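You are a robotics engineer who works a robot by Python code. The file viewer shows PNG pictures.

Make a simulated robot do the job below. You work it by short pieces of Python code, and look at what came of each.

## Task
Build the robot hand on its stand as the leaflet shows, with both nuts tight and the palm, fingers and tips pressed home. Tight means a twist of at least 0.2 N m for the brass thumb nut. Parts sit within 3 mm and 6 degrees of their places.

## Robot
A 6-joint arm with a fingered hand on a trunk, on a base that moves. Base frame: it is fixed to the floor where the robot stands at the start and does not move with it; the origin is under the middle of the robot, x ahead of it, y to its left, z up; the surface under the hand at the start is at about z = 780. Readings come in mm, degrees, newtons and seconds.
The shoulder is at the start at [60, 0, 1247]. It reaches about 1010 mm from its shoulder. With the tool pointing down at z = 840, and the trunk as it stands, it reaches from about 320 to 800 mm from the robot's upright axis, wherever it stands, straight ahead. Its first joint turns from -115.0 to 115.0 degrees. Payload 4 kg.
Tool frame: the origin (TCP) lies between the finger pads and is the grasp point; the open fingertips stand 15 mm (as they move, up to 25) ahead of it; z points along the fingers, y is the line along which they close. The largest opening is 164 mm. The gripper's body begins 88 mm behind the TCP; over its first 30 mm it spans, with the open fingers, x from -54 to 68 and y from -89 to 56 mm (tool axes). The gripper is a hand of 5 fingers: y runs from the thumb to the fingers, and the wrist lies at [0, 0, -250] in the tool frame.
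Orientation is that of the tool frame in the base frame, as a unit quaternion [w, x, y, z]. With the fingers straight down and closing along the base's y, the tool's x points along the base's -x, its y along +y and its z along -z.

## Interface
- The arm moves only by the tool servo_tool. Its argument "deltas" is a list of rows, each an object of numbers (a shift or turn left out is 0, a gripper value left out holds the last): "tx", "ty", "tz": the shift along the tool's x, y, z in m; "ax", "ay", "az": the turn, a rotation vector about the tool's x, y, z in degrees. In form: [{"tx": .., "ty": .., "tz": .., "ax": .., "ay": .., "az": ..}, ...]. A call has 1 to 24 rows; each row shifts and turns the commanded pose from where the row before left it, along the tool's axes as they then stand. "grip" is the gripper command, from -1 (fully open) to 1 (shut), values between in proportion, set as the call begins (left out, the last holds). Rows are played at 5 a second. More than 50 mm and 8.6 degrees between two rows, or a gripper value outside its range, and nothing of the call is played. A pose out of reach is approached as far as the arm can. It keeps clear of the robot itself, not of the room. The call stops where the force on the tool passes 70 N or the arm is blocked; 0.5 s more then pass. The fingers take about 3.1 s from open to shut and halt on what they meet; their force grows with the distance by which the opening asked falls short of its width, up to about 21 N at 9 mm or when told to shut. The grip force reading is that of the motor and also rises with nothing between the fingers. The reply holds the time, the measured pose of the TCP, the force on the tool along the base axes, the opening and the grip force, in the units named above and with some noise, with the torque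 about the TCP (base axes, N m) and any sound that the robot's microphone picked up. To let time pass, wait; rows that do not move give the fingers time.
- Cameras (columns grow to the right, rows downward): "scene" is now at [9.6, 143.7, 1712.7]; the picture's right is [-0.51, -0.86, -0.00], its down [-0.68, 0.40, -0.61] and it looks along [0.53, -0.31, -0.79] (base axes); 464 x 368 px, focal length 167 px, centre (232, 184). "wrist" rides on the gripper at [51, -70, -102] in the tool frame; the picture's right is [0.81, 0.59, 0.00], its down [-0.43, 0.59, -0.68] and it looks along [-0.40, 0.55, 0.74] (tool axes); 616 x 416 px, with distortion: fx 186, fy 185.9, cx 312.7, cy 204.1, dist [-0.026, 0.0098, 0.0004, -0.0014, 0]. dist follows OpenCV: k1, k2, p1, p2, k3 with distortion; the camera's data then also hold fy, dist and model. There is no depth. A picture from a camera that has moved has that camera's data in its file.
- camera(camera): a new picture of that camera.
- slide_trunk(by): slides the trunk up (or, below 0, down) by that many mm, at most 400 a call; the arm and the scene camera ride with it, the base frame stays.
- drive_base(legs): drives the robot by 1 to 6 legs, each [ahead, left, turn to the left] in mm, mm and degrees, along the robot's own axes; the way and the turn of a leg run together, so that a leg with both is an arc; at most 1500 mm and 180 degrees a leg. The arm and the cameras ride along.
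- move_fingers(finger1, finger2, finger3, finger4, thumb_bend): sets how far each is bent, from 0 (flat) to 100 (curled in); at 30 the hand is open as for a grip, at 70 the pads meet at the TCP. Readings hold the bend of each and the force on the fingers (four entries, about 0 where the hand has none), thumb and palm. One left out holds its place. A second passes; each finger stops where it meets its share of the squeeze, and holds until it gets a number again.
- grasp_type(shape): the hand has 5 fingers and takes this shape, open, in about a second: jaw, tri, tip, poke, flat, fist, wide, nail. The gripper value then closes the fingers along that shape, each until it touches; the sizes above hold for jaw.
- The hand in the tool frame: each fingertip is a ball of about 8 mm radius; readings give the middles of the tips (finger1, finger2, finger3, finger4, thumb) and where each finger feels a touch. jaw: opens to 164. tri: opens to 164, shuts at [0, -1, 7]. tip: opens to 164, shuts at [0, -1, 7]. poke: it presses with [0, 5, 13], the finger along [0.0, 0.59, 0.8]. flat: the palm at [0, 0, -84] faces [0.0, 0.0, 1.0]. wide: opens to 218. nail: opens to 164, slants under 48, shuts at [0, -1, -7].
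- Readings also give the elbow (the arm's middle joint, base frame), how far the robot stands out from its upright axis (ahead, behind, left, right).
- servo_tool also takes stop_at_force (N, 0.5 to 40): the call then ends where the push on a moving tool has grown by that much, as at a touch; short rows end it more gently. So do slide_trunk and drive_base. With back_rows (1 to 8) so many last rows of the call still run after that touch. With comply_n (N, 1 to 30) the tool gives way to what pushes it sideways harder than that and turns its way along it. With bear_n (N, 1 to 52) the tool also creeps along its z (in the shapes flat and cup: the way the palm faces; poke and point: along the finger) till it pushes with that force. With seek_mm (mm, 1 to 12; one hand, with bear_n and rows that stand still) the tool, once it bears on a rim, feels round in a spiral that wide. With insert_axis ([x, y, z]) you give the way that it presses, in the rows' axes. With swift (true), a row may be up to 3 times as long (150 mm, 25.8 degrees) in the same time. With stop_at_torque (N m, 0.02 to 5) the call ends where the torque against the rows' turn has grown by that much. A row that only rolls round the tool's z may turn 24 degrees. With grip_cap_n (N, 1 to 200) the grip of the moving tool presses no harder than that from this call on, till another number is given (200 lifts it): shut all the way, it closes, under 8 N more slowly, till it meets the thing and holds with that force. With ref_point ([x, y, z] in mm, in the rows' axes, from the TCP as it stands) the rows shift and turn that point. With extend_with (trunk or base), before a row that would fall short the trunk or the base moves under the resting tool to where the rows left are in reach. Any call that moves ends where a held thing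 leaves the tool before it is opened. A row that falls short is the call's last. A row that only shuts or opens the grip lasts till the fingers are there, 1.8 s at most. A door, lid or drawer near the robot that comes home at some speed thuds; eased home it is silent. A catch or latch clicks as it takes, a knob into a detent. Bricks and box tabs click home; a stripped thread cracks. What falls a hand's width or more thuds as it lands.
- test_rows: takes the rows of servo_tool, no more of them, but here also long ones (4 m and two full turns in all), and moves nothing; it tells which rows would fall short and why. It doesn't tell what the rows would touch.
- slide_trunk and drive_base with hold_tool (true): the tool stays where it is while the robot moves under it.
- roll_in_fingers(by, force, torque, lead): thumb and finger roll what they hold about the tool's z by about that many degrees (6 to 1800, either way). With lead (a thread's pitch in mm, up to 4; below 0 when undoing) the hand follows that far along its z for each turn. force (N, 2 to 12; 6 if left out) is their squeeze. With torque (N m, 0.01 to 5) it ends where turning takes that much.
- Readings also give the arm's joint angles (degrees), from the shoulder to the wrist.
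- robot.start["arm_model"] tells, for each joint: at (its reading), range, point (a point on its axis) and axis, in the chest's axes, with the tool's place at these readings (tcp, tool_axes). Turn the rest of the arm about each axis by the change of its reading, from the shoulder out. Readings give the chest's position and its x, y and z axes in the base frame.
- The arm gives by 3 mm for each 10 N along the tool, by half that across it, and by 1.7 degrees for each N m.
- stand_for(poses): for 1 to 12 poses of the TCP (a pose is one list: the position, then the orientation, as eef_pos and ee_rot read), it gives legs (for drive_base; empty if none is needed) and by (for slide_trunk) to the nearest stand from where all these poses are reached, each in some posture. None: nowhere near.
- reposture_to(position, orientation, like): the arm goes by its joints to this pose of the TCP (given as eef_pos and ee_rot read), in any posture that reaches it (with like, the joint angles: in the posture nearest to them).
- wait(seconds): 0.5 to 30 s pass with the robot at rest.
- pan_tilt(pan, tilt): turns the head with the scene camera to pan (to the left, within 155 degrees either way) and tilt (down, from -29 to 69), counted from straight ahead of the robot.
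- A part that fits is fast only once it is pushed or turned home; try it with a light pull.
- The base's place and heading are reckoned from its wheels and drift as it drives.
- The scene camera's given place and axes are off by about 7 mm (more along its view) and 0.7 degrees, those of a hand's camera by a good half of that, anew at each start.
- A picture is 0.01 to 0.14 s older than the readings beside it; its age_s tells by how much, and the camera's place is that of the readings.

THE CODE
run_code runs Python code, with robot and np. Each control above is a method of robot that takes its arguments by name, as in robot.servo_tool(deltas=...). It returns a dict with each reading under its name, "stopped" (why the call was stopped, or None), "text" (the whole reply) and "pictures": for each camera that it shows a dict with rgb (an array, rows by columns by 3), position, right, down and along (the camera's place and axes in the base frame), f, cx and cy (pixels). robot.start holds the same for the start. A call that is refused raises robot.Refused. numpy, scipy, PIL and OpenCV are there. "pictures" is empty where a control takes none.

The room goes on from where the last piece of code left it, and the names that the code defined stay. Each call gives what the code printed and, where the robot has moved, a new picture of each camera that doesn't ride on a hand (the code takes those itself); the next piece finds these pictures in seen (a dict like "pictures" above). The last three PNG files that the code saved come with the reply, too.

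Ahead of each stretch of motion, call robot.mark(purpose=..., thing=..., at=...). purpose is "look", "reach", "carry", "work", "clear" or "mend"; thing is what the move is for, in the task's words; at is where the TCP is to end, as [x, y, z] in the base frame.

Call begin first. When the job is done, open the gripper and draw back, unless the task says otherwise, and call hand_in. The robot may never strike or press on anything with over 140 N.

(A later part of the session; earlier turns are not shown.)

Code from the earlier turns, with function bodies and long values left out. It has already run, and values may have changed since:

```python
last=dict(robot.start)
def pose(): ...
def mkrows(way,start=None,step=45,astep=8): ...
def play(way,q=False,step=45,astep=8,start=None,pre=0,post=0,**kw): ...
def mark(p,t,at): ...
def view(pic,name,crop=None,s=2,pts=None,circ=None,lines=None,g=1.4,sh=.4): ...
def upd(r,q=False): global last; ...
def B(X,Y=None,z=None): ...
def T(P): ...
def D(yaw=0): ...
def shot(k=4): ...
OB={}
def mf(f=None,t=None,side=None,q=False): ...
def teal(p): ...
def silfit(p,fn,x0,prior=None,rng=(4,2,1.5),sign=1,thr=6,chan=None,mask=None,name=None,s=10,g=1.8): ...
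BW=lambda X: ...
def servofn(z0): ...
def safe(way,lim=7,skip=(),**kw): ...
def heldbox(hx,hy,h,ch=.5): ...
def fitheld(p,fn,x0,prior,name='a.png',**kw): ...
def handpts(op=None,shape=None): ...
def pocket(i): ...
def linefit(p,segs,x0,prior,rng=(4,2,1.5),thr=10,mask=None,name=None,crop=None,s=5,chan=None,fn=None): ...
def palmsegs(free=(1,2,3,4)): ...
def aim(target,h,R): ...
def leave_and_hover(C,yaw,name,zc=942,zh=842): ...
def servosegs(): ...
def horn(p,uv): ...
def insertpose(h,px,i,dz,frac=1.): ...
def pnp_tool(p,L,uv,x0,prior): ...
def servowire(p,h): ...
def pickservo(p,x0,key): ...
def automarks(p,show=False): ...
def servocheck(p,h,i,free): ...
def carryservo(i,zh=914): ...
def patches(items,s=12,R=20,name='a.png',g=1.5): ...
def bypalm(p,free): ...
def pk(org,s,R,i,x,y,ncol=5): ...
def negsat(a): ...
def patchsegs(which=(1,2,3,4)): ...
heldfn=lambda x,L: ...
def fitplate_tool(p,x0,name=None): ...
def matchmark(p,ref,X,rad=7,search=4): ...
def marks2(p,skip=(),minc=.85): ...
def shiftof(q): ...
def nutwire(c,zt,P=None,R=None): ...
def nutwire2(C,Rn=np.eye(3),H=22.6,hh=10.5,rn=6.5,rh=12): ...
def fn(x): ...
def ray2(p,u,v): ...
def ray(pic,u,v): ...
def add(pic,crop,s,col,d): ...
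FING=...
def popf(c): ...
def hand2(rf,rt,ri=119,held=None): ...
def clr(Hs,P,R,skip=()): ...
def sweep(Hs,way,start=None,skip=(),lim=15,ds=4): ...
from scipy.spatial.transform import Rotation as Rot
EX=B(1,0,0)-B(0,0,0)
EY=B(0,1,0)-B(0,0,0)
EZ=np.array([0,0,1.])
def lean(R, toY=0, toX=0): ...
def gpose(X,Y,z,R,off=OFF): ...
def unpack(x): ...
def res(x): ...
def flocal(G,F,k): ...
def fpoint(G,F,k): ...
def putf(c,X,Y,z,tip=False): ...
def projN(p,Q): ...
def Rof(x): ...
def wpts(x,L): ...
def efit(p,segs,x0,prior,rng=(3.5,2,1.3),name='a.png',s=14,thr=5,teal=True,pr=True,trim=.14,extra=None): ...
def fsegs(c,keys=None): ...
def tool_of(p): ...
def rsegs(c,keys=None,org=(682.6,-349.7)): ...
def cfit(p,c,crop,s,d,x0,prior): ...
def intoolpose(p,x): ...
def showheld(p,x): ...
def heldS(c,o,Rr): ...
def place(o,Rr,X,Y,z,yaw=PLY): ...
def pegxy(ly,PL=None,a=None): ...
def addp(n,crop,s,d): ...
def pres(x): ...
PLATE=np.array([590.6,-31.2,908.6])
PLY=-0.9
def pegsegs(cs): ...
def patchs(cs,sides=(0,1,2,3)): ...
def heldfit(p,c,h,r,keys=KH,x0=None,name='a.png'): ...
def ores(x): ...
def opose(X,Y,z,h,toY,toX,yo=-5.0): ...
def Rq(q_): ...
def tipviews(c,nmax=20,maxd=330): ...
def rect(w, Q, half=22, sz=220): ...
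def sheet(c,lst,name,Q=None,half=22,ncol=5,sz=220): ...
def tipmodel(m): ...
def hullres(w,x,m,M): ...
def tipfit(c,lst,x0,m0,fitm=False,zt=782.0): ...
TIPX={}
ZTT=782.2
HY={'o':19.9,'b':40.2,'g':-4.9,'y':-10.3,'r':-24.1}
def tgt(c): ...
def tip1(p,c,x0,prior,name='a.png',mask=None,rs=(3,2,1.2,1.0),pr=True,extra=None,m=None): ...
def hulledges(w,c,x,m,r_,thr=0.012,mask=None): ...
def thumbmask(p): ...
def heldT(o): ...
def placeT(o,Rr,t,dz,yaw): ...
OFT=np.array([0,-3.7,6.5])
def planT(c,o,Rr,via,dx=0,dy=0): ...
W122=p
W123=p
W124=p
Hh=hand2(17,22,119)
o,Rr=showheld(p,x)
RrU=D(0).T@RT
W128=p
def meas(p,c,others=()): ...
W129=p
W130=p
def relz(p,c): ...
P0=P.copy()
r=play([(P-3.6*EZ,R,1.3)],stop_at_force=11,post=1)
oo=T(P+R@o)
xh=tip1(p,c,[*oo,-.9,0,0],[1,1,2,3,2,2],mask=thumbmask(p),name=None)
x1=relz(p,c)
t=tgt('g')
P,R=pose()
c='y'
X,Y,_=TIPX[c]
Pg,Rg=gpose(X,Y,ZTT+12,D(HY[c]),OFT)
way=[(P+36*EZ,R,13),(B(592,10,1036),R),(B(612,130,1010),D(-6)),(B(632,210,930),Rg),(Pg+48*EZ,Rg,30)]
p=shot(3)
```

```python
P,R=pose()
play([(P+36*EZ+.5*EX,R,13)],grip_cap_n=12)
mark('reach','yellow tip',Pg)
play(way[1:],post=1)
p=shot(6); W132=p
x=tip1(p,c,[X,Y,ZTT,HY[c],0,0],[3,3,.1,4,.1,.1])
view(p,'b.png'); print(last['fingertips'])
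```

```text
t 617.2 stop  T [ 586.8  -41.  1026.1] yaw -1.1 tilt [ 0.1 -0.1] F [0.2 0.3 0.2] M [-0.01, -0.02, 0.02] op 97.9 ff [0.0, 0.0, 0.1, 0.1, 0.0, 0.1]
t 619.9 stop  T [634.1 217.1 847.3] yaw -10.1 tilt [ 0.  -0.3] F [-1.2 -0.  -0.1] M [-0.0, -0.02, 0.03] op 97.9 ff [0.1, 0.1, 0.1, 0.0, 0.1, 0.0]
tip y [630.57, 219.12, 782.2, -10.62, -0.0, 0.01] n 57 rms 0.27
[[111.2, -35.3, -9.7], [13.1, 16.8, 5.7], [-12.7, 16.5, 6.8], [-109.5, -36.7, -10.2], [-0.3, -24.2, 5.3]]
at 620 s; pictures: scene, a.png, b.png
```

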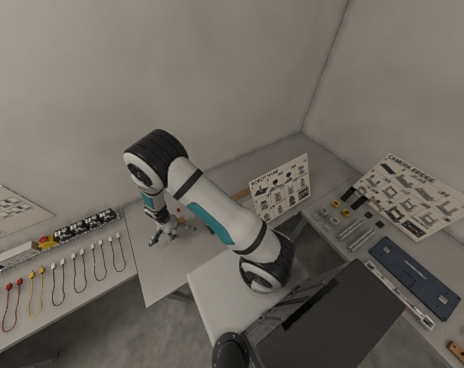

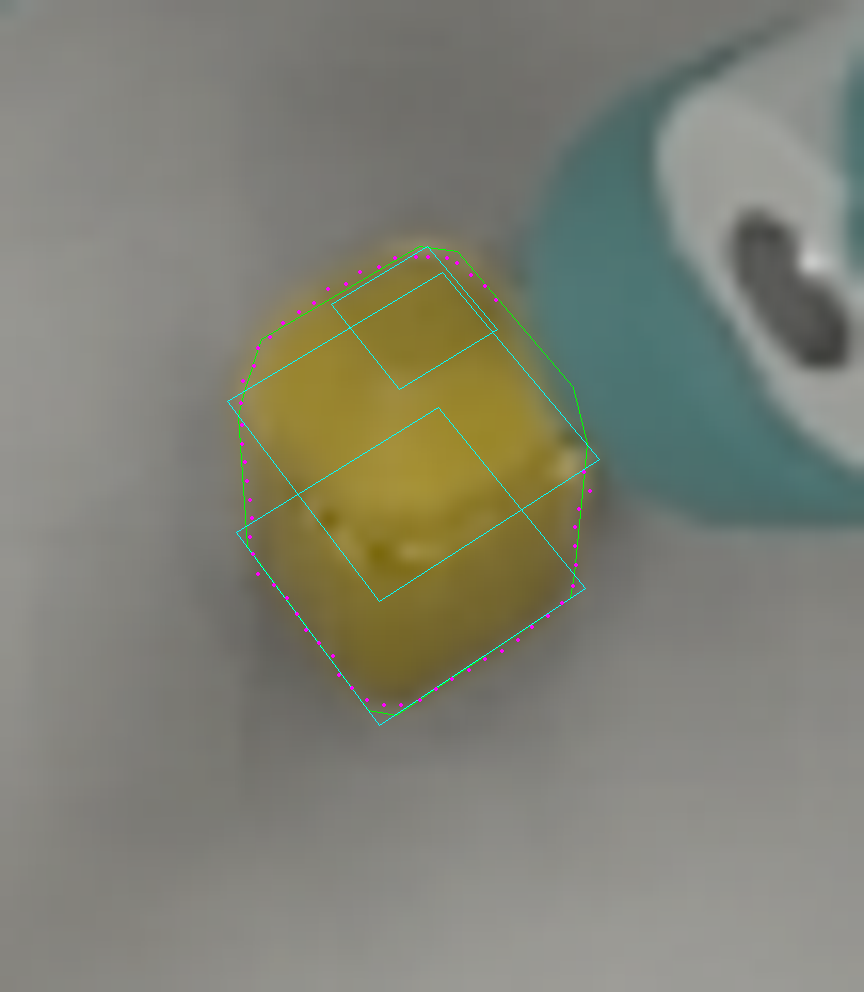

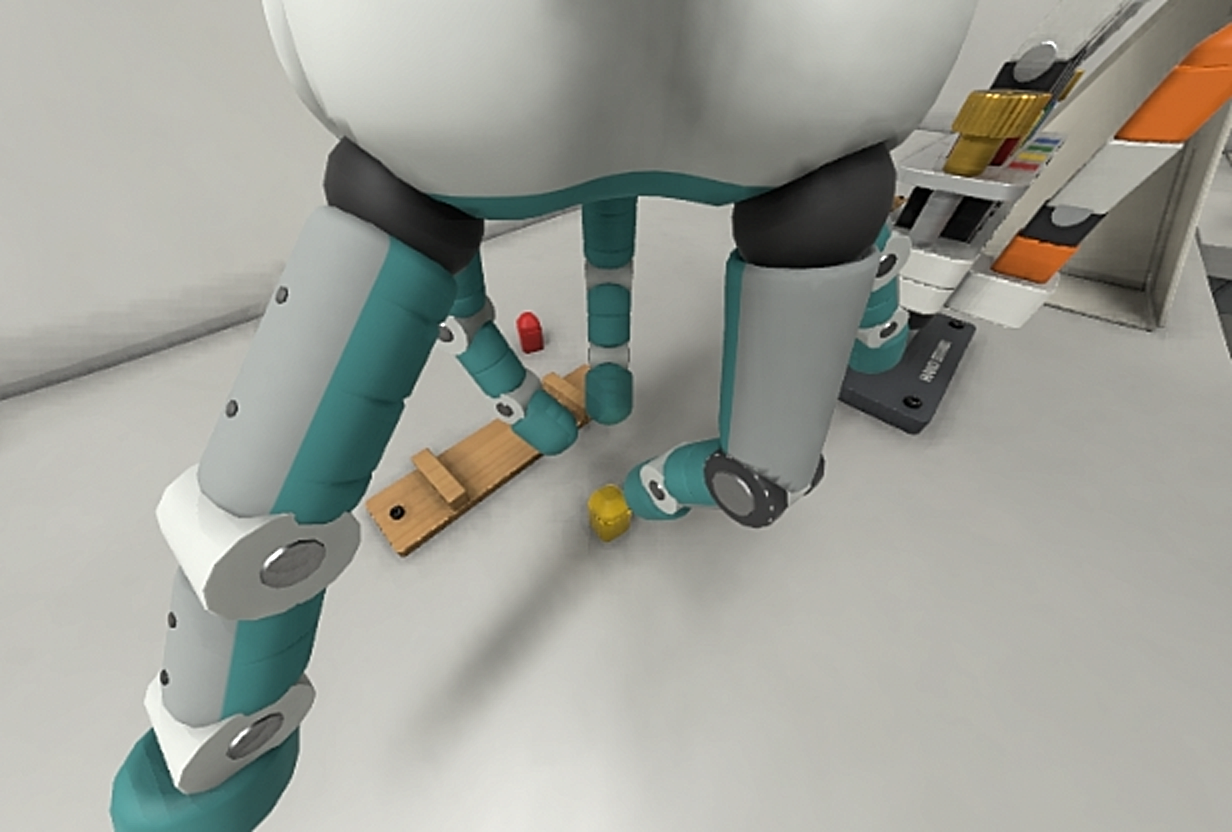

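```python
Pg,Rg=gpose(x[0],x[1],ZTT+12,D(x[3]),OFT); print(T(Pg))
r=play([(Pg+24*EZ,Rg,12),(Pg,Rg,6)],stop_at_force=3,post=1)
p=shot(6); W133=p
x=tip1(p,c,[x[0],x[1],ZTT,x[3],0,0],[3,3,.3,4,.1,.1],mask=thumbmask(p))
o,_=showheld(p,x); view(p,'b.png',crop=(500,380,760,580),s=6)
```

```text
[634.2 218.4 800.7]
t 622.1 stop  T [634.1 218.1 800.2] yaw -10.6 tilt [0.2 0.1] F [-0.   0.3 -0.2] M [-0.04, 0.01, -0.02] op 97.9 ff [0.0, 0.0, 0.0, 0.0, 0.0, 0.1]
tip y [630.38, 218.9, 782.4, -9.83, 0.02, 0.01] n 73 rms 0.4
held: origin in tool [ 0.  -3.9 17.8] yaw,pitch(+back),roll [ 0.8  0.2 -0.1]
at 622 s; pictures: scene, a.png, b.png
```

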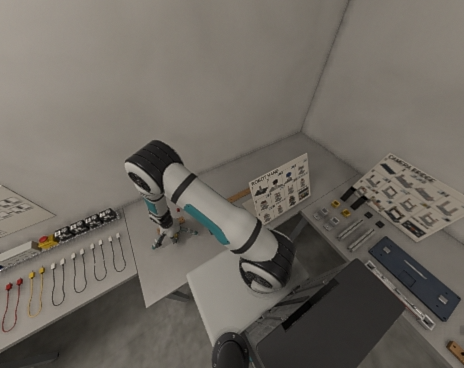

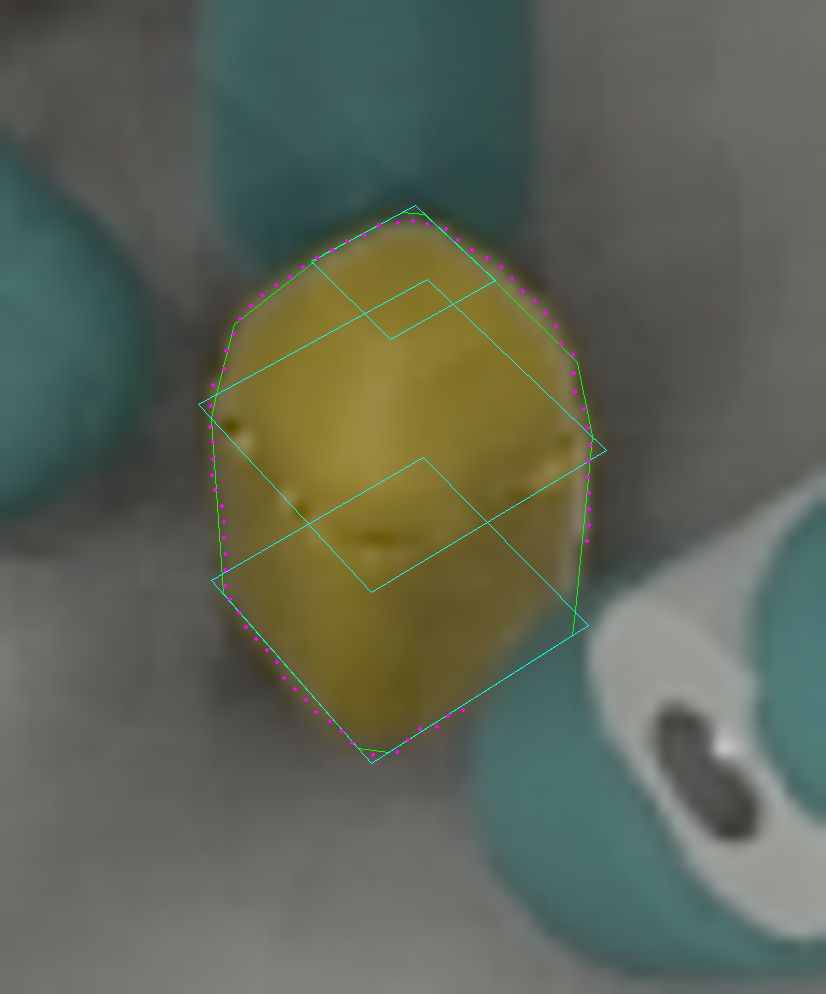

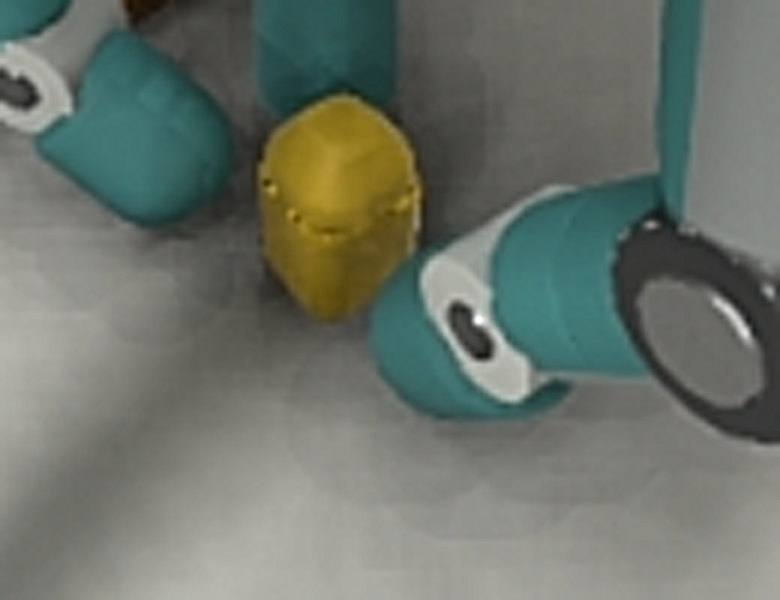

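```python
r=upd(robot.servo_tool(deltas=[{'tx':0.}]*5,grip=1,grip_cap_n=12)); print(last['fingertips'],last.get('touch'))
p=shot(6); W134=p
x=tip1(p,c,[x[0],x[1],ZTT,x[3],0,0],[3,3,.5,4,2,2],mask=thumbmask(p))
o,Rr=showheld(p,x); OB.pop('T'+c,None)
way,Ph,Rh=planT(c,o,RrU,[(634,205,910,-9),(625,140,1010,-5),(610,50,1052,-1)],0,0)
print(len(mkrows(way)))
print(sweep(hand2(12.5,17.5,110,heldT(o)),way,lim=30))
print(sweep(hand2(12.5,17.5,94,heldT(o)),[(Ph-15.5*EZ,Rh)],start=(Ph,Rh),lim=12,skip=('Fy',)))
```

```text
t 623.6 stop  T [633.9 218.  800.5] yaw -10.6 tilt [0.2 0.1] F [ 0.5  0.1 -0.1] M [-0.03, -0.0, 0.02] op 16.8 ff [0.0, 5.9, 6.6, 0.0, 10.2, 0.1]
[[106.4, -33.8, -4.4], [6.4, 10.1, 6.6], [-6.6, 9.9, 5.9], [-103.1, -32.9, -2.0], [-0.2, -18.3, 7.0]] [None, [5.5, 6.2, 6.2], [-4.7, 5.2, 5.5], None, [-0.3, -12.8, 5.6]]
tip y [629.33, 219.82, 782.25, -11.62, 3.03, -1.1] n 58 rms 0.33
held: origin in tool [ 0.8 -4.9 18.2] yaw,pitch(+back),roll [-1.1 -0.3  3. ]
[ 587.7  -19.5 1011.3] {'Fy/held': 3.5, 'Fg/f3': 3.5, 'Fg/held': 7.8, 'Fg/th': 8.9, 'Fy/th': 10.8, 'Fy/f2': 12.1, 'Fy/f3': 12.3, 'Fg/f2': 16.4, 'Fr/held': 21.2}
[(360, 0.0), (368, 0.0), (347, 0.0), (300, 0.0), (253, 0.0), (232, 0.0), (221, 0.0)]
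19
{'Fy/held': 3.5, 'Fg/f3': 3.5, 'Fg/held': 7.8, 'Fg/th': 8.9, 'Fy/th': 10.8, 'Fy/f2': 12.1, 'Fy/f3': 12.3, 'Fg/f2': 16.4, 'Fr/held': 21.2, 'Fr/f2': 23.7, 'Fr/th': 27.0, 'rest/f2': 28.5}
{'Fg/f3': 2.9, 'Fg/held': 7.8, 'Fg/th': 8.5}
at 624 s; pictures: scene, a.png
```

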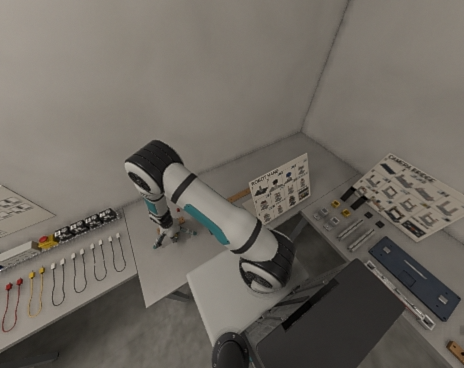

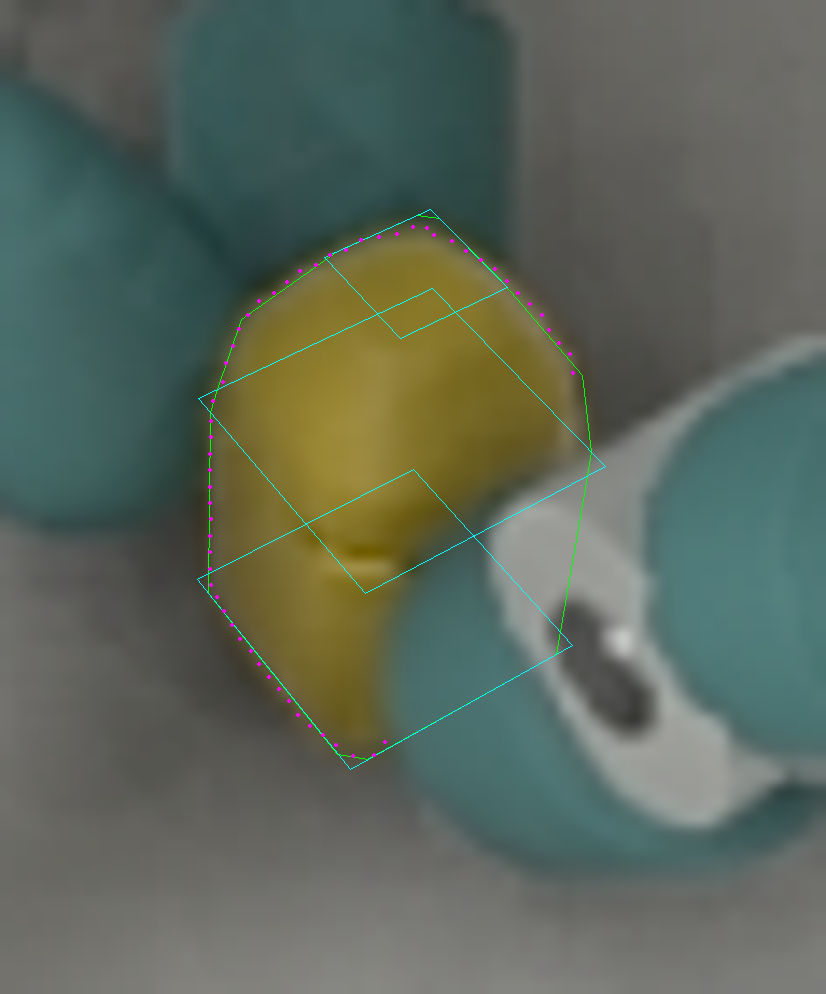

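```python
mark('carry','yellow tip',Ph-15.5*EZ)
play(way,post=1)
p=shot(6); W135=p
xh=meas(p,'y',[('y',['w0-+ w0--','w0++ w1++','w0-+ w1-+','k0-+ k0--','b0-+ b0--','w1-+ w1++'])])
showheld(p,xh)
view(p,'a.png',crop=(500,380,760,580),s=8); print(last['fingertips'])
```

```text
t 627.9 stop  T [ 588.9  -21.3 1010.7] yaw -1.0 tilt [-0.3 -0.1] F [-0.5  0.6 -0.5] M [-0.01, 0.03, 0.0] op 16.2 ff [0.0, 6.5, 7.0, 0.0, 11.7, 0.0]
fit [590.52, -31.66, 908.6, -0.93, -0.0, -0.0] n 97 rms 0.22
by plate [582.7 -19.  977.6]
fit [590.44, -19.59, 908.6, -1.05, 0.2, 0.41] n 41 rms 0.37
y top [582.9 -19.7 977.6] nominal [582.8 -18.6 977.6]
tip y [583.78, -20.82, 992.6, -2.75, 1.3, -0.47] n 58 rms 0.4
by o [583.9 -20.4 992.5]
held: origin in tool [ 0.4 -5.  18.1] yaw,pitch(+back),roll [-1.8 -0.8  1.4]
[[89.0, -29.2, 5.5], [6.9, 10.0, 6.2], [-7.2, 8.9, 6.3], [-91.5, -30.4, 5.1], [-0.2, -18.3, 7.0]]
at 628 s; pictures: scene, fy.png, c.png, a.png
```

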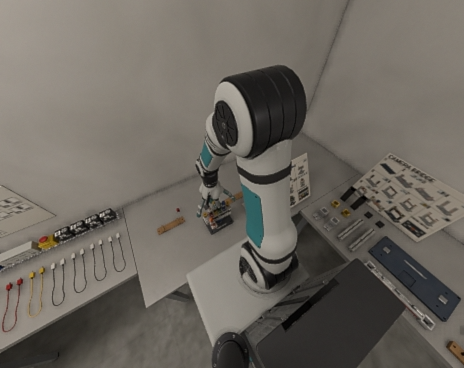

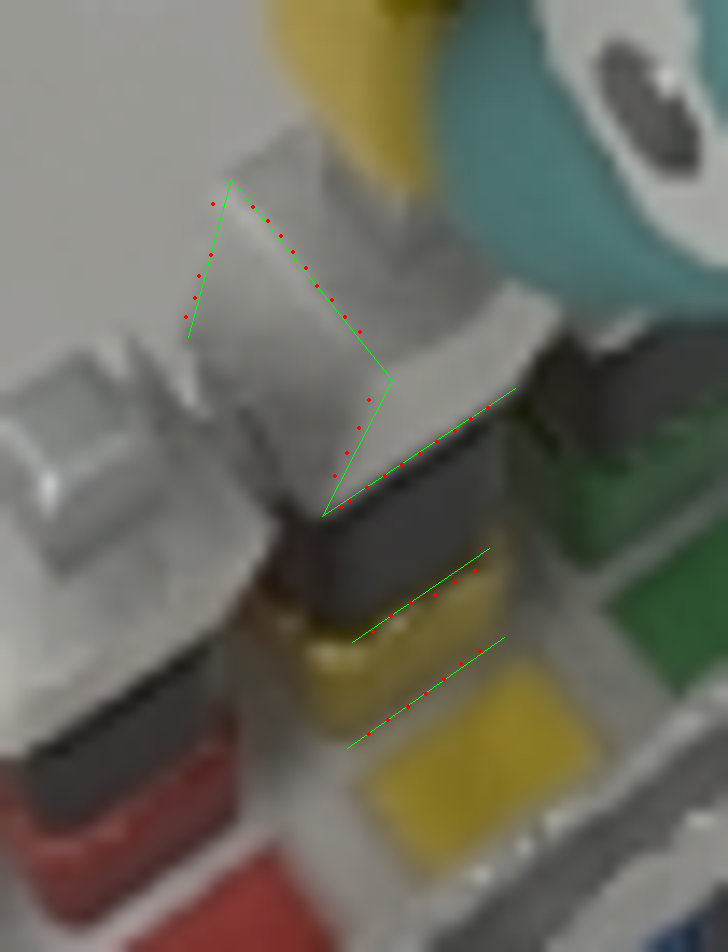

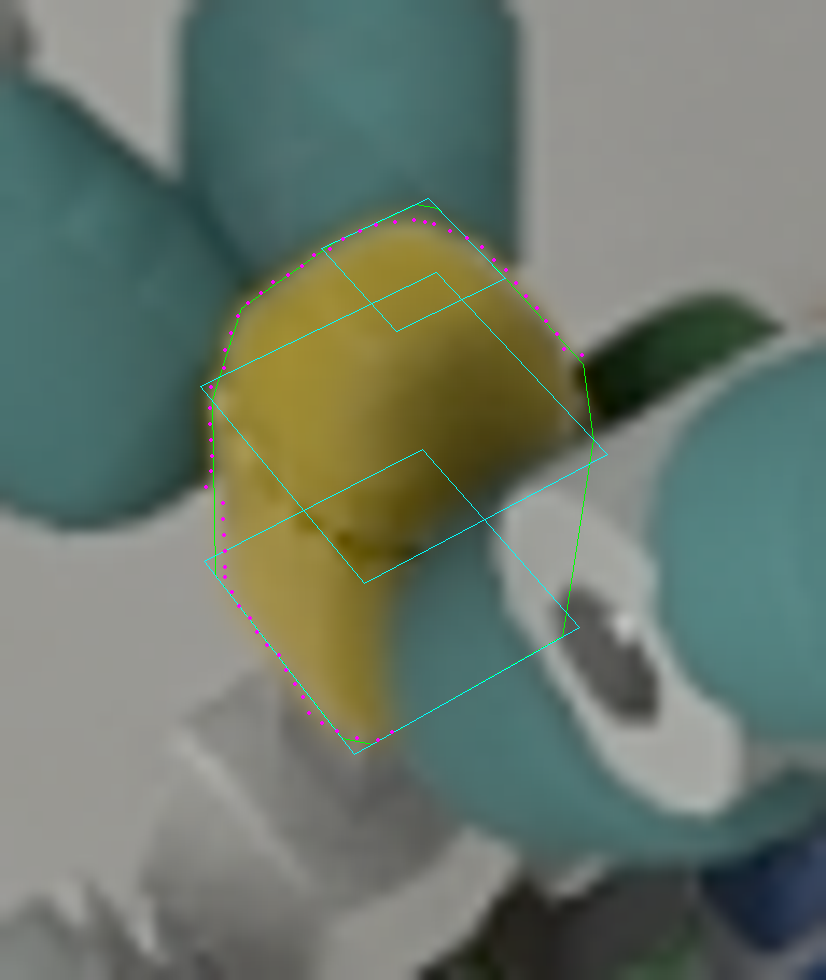

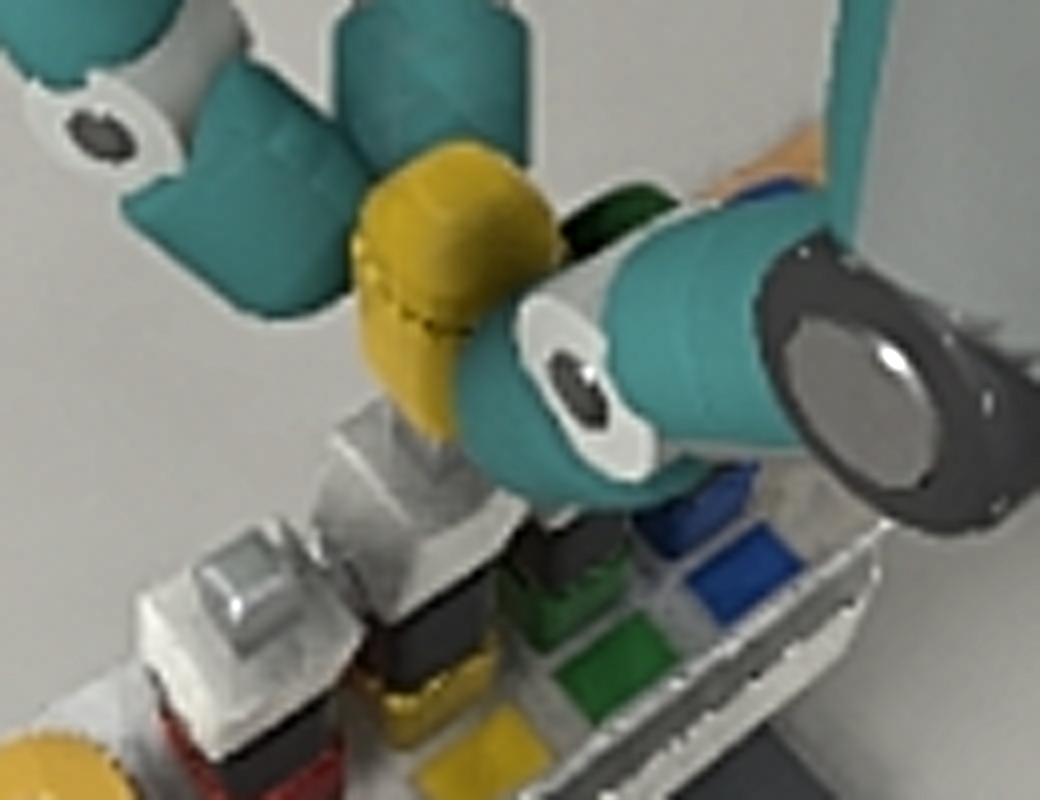

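```python
o,_=intoolpose(p,xh)
P,R=pose(); P0=P.copy(); d=-1.2*EX+1.6*EY
R2=Rot.from_rotvec([0,0,np.radians(1.0)]).as_matrix()@R; d=d+(R-R2)@o
mark('work','yellow tip',P+d-15*EZ)
r=play([(P+d-3*EZ,R2,3.9),(P+d-16*EZ,R2,2)],stop_at_force=5,post=1)
print(T(pose()[0])-T(P0))
p=shot(6); W136=p
xh=meas(p,'y',[('y',['w0-+ w0--','w0++ w1++','w0-+ w1-+','k0-+ k0--','b0-+ b0--'])])
view(p,'a.png',crop=(500,380,760,580),s=8); print(last['fingertips'])
```

```text
t 629.6 stop stopped in row 6: the force on the tool changed by as much as was aske T [ 587.1  -18.9 1004.1] yaw 0.1 tilt [-0.4 -0. ] F [ 0.4 -0.4  0.9] M [-0.0, -0.01, 0.02] op 17.2 ff [0.0, 6.7, 7.2, 0.0, 12.6, 0.0]
[-1.8  2.5 -6.6]
fit [589.82, -31.96, 908.61, -0.92, -0.0, -0.0] n 98 rms 0.19
by plate [582.  -19.3 977.6]
fit [589.79, -19.31, 908.6, -1.27, -0.01, 0.2] n 33 rms 0.33
y top [582.  -19.1 977.6] nominal [582.8 -18.6 977.6]
tip y [581.56, -18.05, 986.06, -3.59, 2.66, -0.79] n 59 rms 0.64
by o [581.9 -18.4 986. ]
[[89.0, -29.2, 5.5], [6.7, 9.4, 6.2], [-7.2, 8.3, 5.9], [-91.5, -30.4, 5.1], [-0.4, -18.6, 6.6]]
at 630 s; pictures: scene, fy.png, c.png, a.png
```

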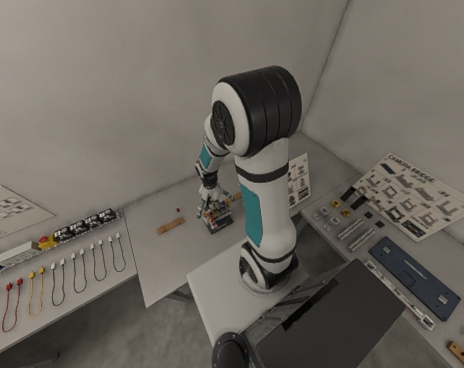

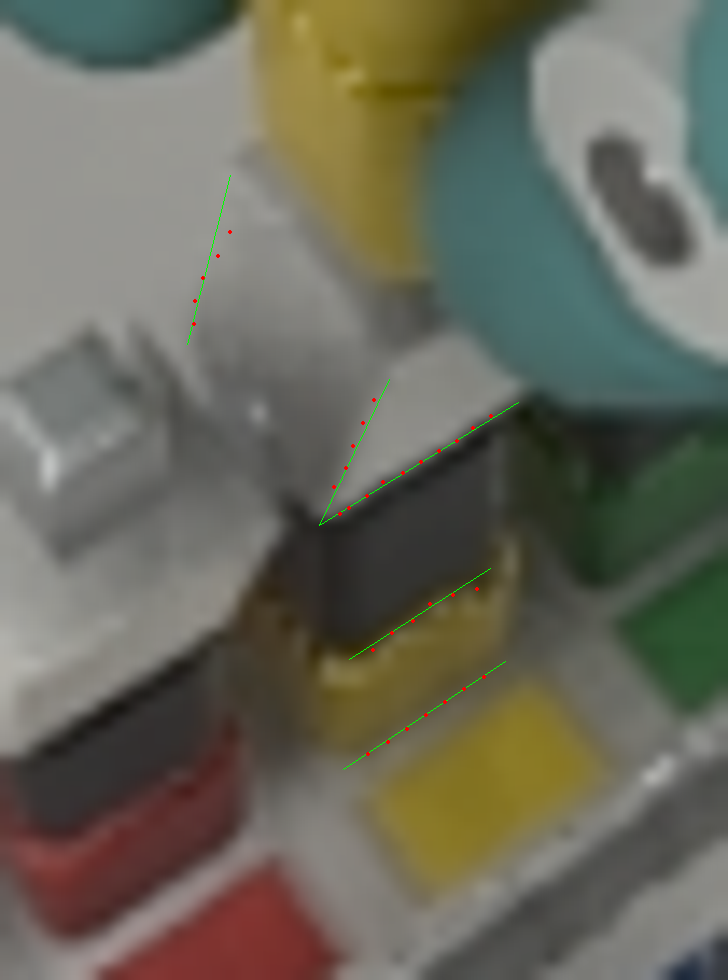

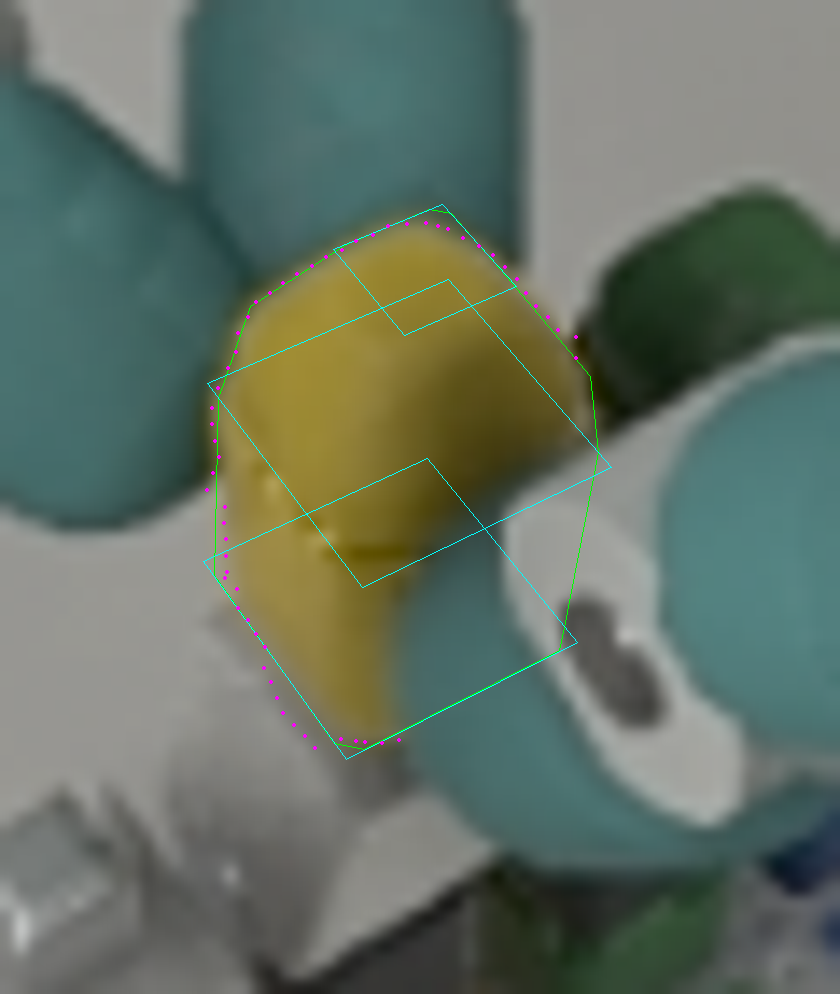

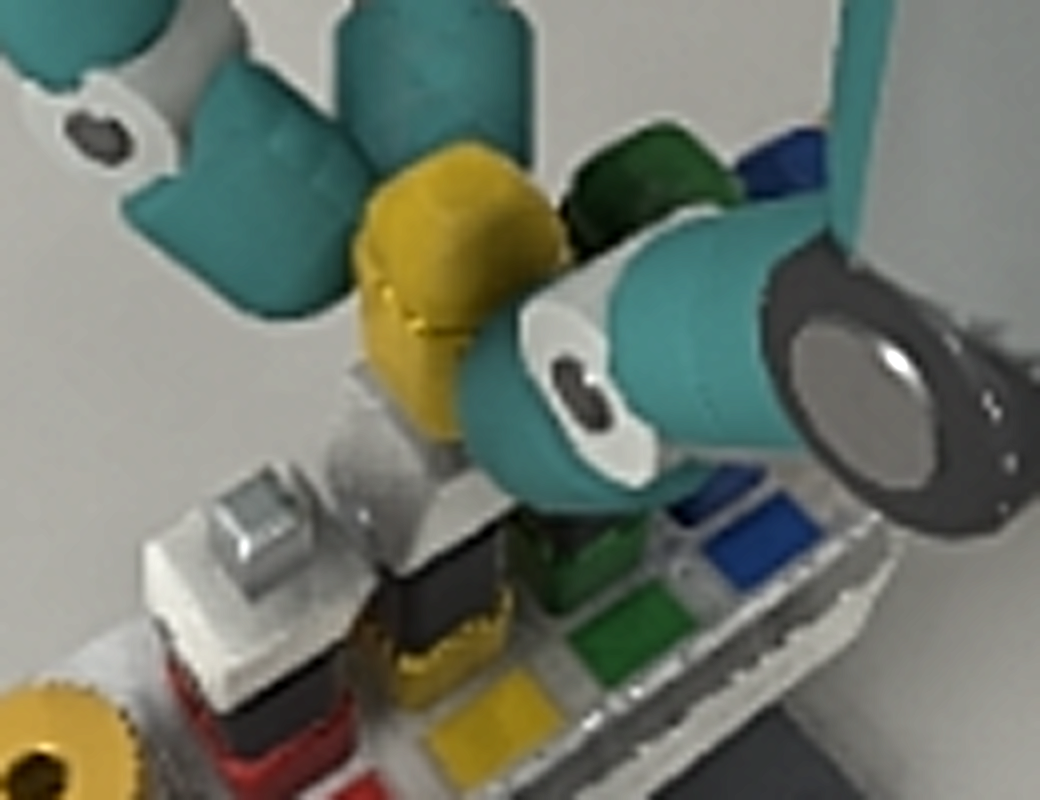

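```python
P,R=pose(); P0=P.copy(); d=-.7*EY
r=play([(P+d-1.0*EZ,R,1.6),(P+d-14.5*EZ,R,1.55)],pre=2,stop_at_force=18,grip=1,grip_cap_n=20,post=1)
print([l for l in r['text'].split('\n') if 'heard' in l or 'stopped' in l or 'fingertips' in l or 'touch' in l]); print(T(pose()[0])-T(P0))
p=shot(6); W137=p; view(p,'a.png',crop=(500,380,760,580),s=8)
P,R=pose(); oo=T(P+R@o); print(oo)
xh=tip1(p,c,[*oo,-.9,0,0],[1,1,2,3,2,2],mask=thumbmask(p),name=None); x1=relz(p,c); print('height',xh[2]-x1[2],FING[c]['ht'])
view(p,'b.png',crop=(560,420,660,520),s=20)
```

```text
t 632.8 stop stopped in row 13: the force on the tool changed by as much as was ask T [587.6 -17.1 998.1] yaw -0.1 tilt [-0.4 -0. ] F [-2.1  2.   5. ] M [0.01, 0.06, 0.01] op 17.2 ff [0.1, 12.1, 12.9, 0.1, 21.6, 0.1]
  >> ['heard: snap']
['fingertips: [[89.0, -29.2, 5.5], [7.6, 8.6, 4.5], [-6.2, 9.3, 4.6], [-91.5, -30.4, 5.1], [0.0, -17.5, 6.3]]', 'touch: [-, [5.0, 4.6, 5.2], [-4.6, 4.7, 5.1], -, [1.0, -13.8, 6.8]]', 'heard: snap', "stopped in row 13: the force on the tool changed by as much as was asked; the commanded pose now lies on the row's line, as far along as the tool got"]
[ 0.5  1.8 -6. ]
[582.4 -16.6 980. ]
tip y [581.21, -15.7, 981.5, -1.43, 2.43, 1.44] n 60 rms 0.48
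fit [590.29, -29.32, 909.24, -1.01, -0.0, -0.0] n 101 rms 0.26
height 72.25970177858471 68.98541681554056
at 633 s; pictures: scene, a.png, b.png
```

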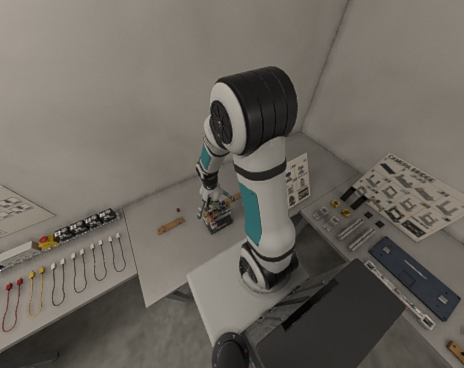

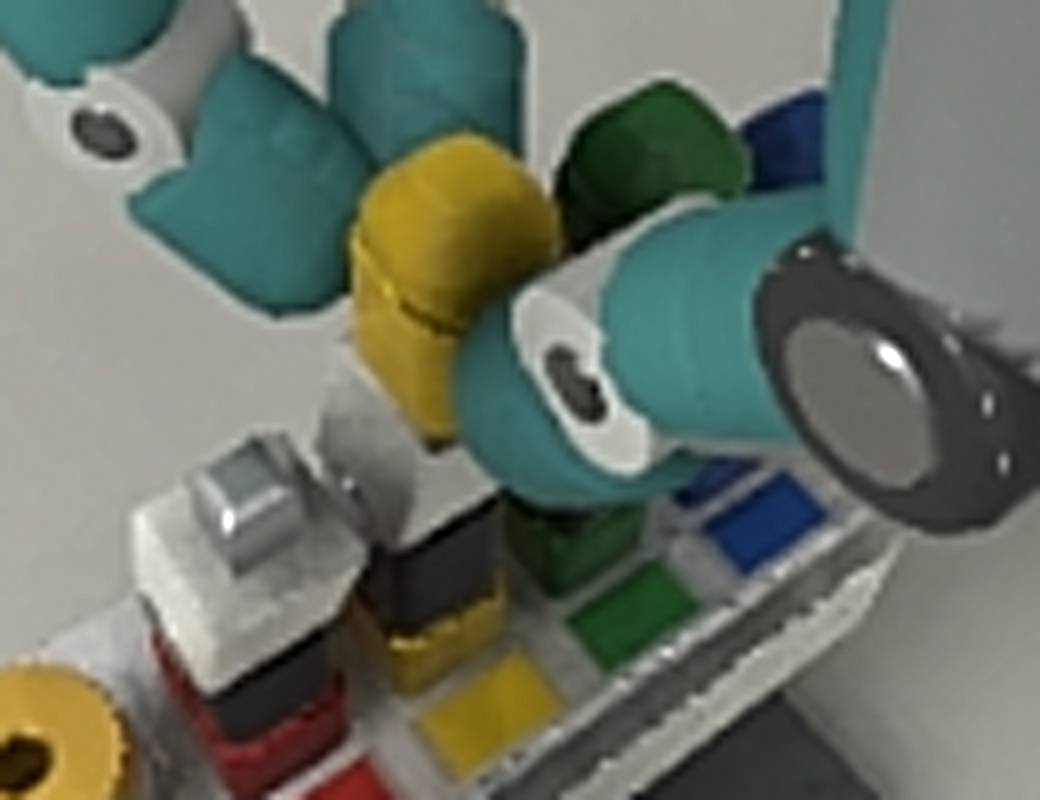

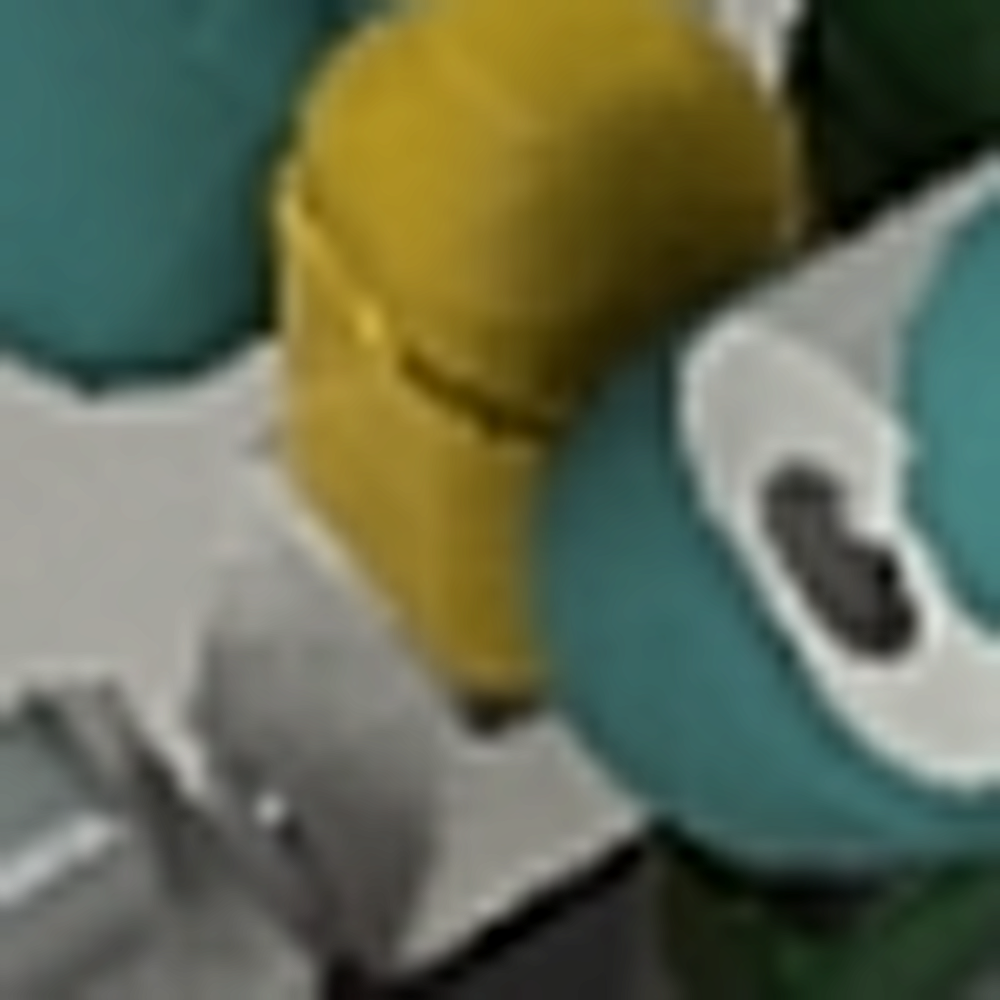

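```python
P,R=pose(); P0=P.copy()
r=play([(P+.4*EY-6*EZ,R,1.3)],stop_at_force=17,post=1)
print([l for l in r['text'].split('\n') if 'heard' in l or 'stopped' in l]); print(T(pose()[0])-T(P0))
p=shot(6); W138=p
P,R=pose(); oo=T(P+R@o); print(oo)
xh=tip1(p,c,[*oo,-.9,0,0],[1,1,2,3,2,2],mask=thumbmask(p),name='c.png'); x1=relz(p,c); print('height',xh[2]-x1[2],oo[2]-x1[2])
view(p,'a.png',crop=(560,420,660,520),s=20)
```

```text
t 634.1 stop  T [587.1 -18.3 996.8] yaw -0.1 tilt [-0.4 -0. ] F [-2.9  1.1 15. ] M [-0.01, 0.12, 0.0] op 17.9 ff [0.1, 13.7, 15.3, 0.0, 24.4, 0.0]
[]
[-0.4 -1.2 -1.3]
[582.  -17.8 978.7]
tip y [581.5, -17.2, 980.86, -0.19, 2.66, 0.37] n 58 rms 0.55
fit [589.69, -30.67, 909.15, -1.0, -0.0, -0.0] n 101 rms 0.23
height 71.70814165384002 69.55279521449256
at 634 s; pictures: scene, c.png, a.png
```

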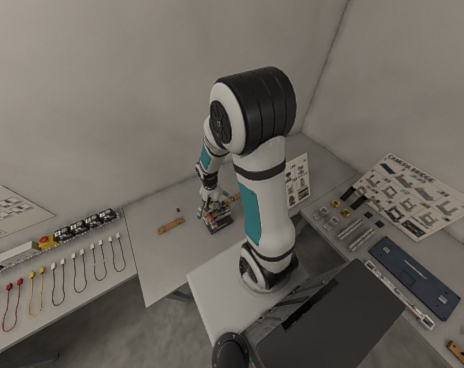

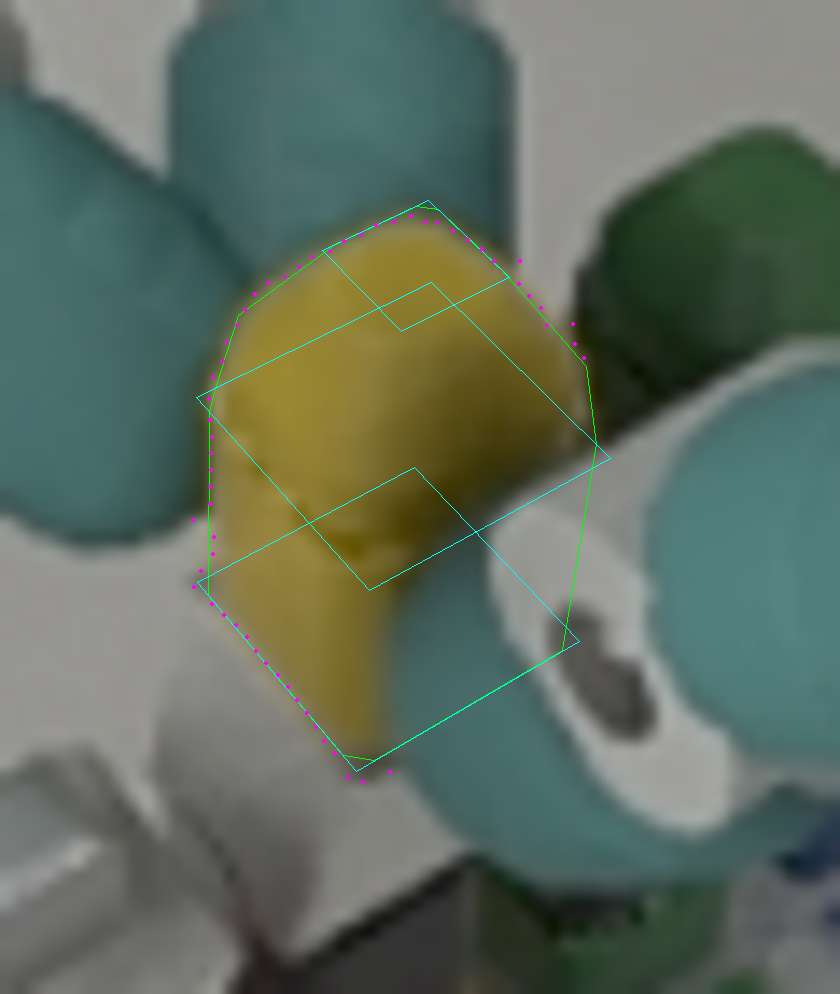

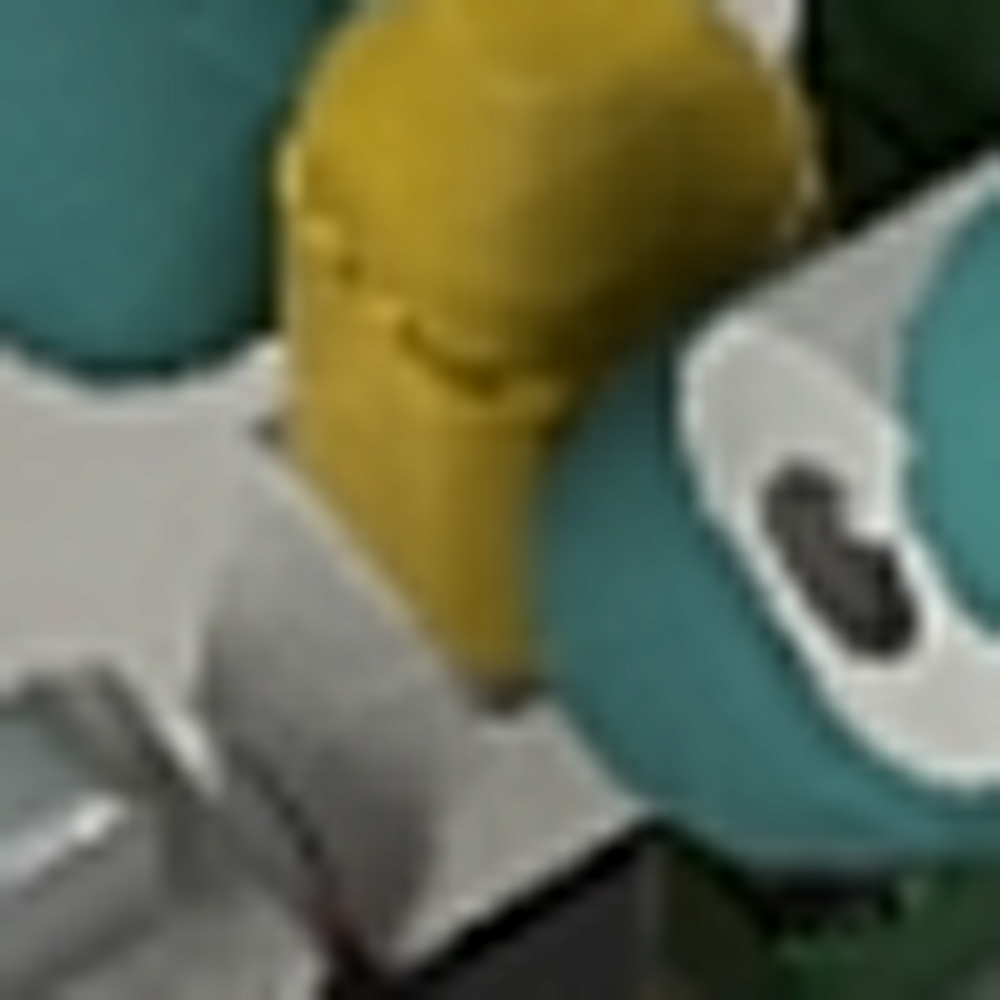

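```python
P,R=pose()
t=tgt('y'); OB['Fyp']=(t[0],t[1],t[2],t[2]+29.5,7.8,7.8,0)
mark('clear','yellow tip',P+36*EZ)
play([(P+5.5*EZ-.7*EX,R,6.5)],post=1)
mf(64.9,62.0,side=0)
P,R=pose(); c='r'
X,Y,_=TIPX[c]; Pg,Rg=gpose(X,Y,ZTT+12,D(HY[c]),OFT)
way=[(P+34*EZ,R,12),(B(630,10,1040),D(-4)),(B(720,95,1000),D(-14)),(B(775,142,920),Rg),(Pg+48*EZ,Rg,30)]
print(sweep(Hh,way,lim=30),len(mkrows(way)))
print(sweep(Hh,[(Pg,Rg)],start=(Pg+48*EZ,Rg),lim=30))
print(robot.test_rows(deltas=mkrows(way+[(Pg,Rg)]))['text'])
p=shot(3); view(p,'a.png',crop=(500,380,760,580),s=6)
```

```text
t 634.8 stop  T [587.5 -18.9 996.9] yaw -0.1 tilt [-0.4 -0. ] F [-2.  -0.3  4.8] M [-0.0, 0.08, 0.0] op 17.8 ff [0.0, 12.3, 14.3, 0.0, 22.3, 0.0]
t 636.1 stop  T [588.1 -18.8 995.8] yaw 0.1 tilt [-0.4 -0. ] F [0.2 0.5 0.4] M [-0.02, 0.02, -0.01] op 96.9 ff [0.0, 0.0, 0.0, 0.0, 0.0, 0.1]
   bend [8.0, 64.0, 64.0, 9.0, 62.0] tips [[11.9, 17.2, 6.8], [-12.4, 16.8, 7.0], [-0.3, -23.8, 5.7]] touch []
{'Fy/th': 0.3, 'Fy/f2': 2.6, 'Fy/f3': 2.7, 'Fg/f3': 4.8, 'Fg/th': 10.3, 'Fr/f2': 12.9, 'Fr/th': 19.0, 'Fg/f2': 20.7, 'Tr/f3': 24.5, 'Tr/f2': 24.5, 'Tr/th': 24.8, 'Fb/f3': 25.9, 'Fr/f3': 26.0} 14
{'Tr/f3': 1.2, 'Tr/f2': 1.2, 'Tr/th': 1.8, 'rest/th': 23.7}
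every row is in reach
fingertips at the last pose, as now bent (base frame): [[834.0, -97.0, 810.0], [794.0, -201.0, 794.0], [775.0, -216.0, 794.0], [667.0, -240.0, 809.0], [758.0, -178.0, 795.0]]
at 636 s; pictures: scene, a.png
```

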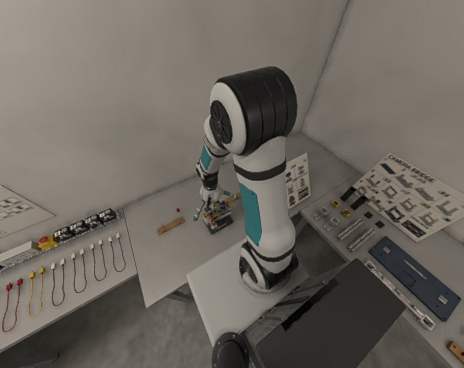

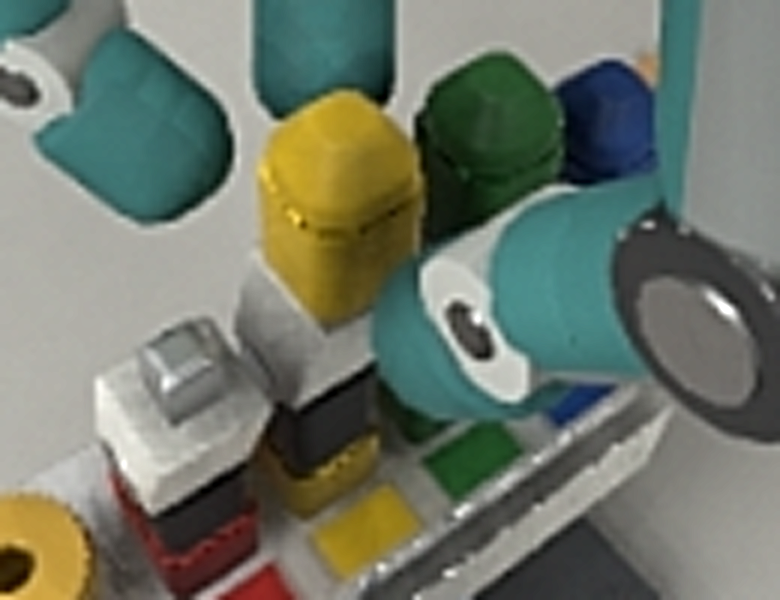

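```python
P,R=pose()
play([(P+38*EZ-.5*EX,R,13)],grip_cap_n=12)
mark('reach','red tip',Pg)
play(way[1:],post=1)
p=shot(6); W139=p
x=tip1(p,c,[X,Y,ZTT,HY[c],0,0],[3,3,.1,4,.1,.1])
view(p,'b.png'); print(last['fingertips'])
```

```text
t 637.1 stop  T [ 586.7  -18.5 1034.7] yaw -0.2 tilt [-0.3 -0.1] F [-0.2 -0.6 -0.4] M [0.01, 0.02, 0.04] op 98.3 ff [0.2, 0.0, 0.0, 0.0, 0.0, 0.0]
t 639.8 stop  T [784.5 150.5 846.7] yaw -24.0 tilt [-0.1  0.2] F [-0.4  0.1 -0.8] M [0.0, 0.0, 0.03] op 98.3 ff [0.1, 0.1, 0.1, 0.1, 0.0, 0.0]
tip r [779.77, 153.11, 782.2, -23.97, 0.0, 0.0] n 54 rms 0.27
[[111.9, -36.0, -10.9], [11.9, 17.2, 6.8], [-12.4, 16.8, 7.0], [-110.6, -36.6, -10.5], [-0.3, -23.8, 5.7]]
at 640 s; pictures: scene, a.png, b.png
```

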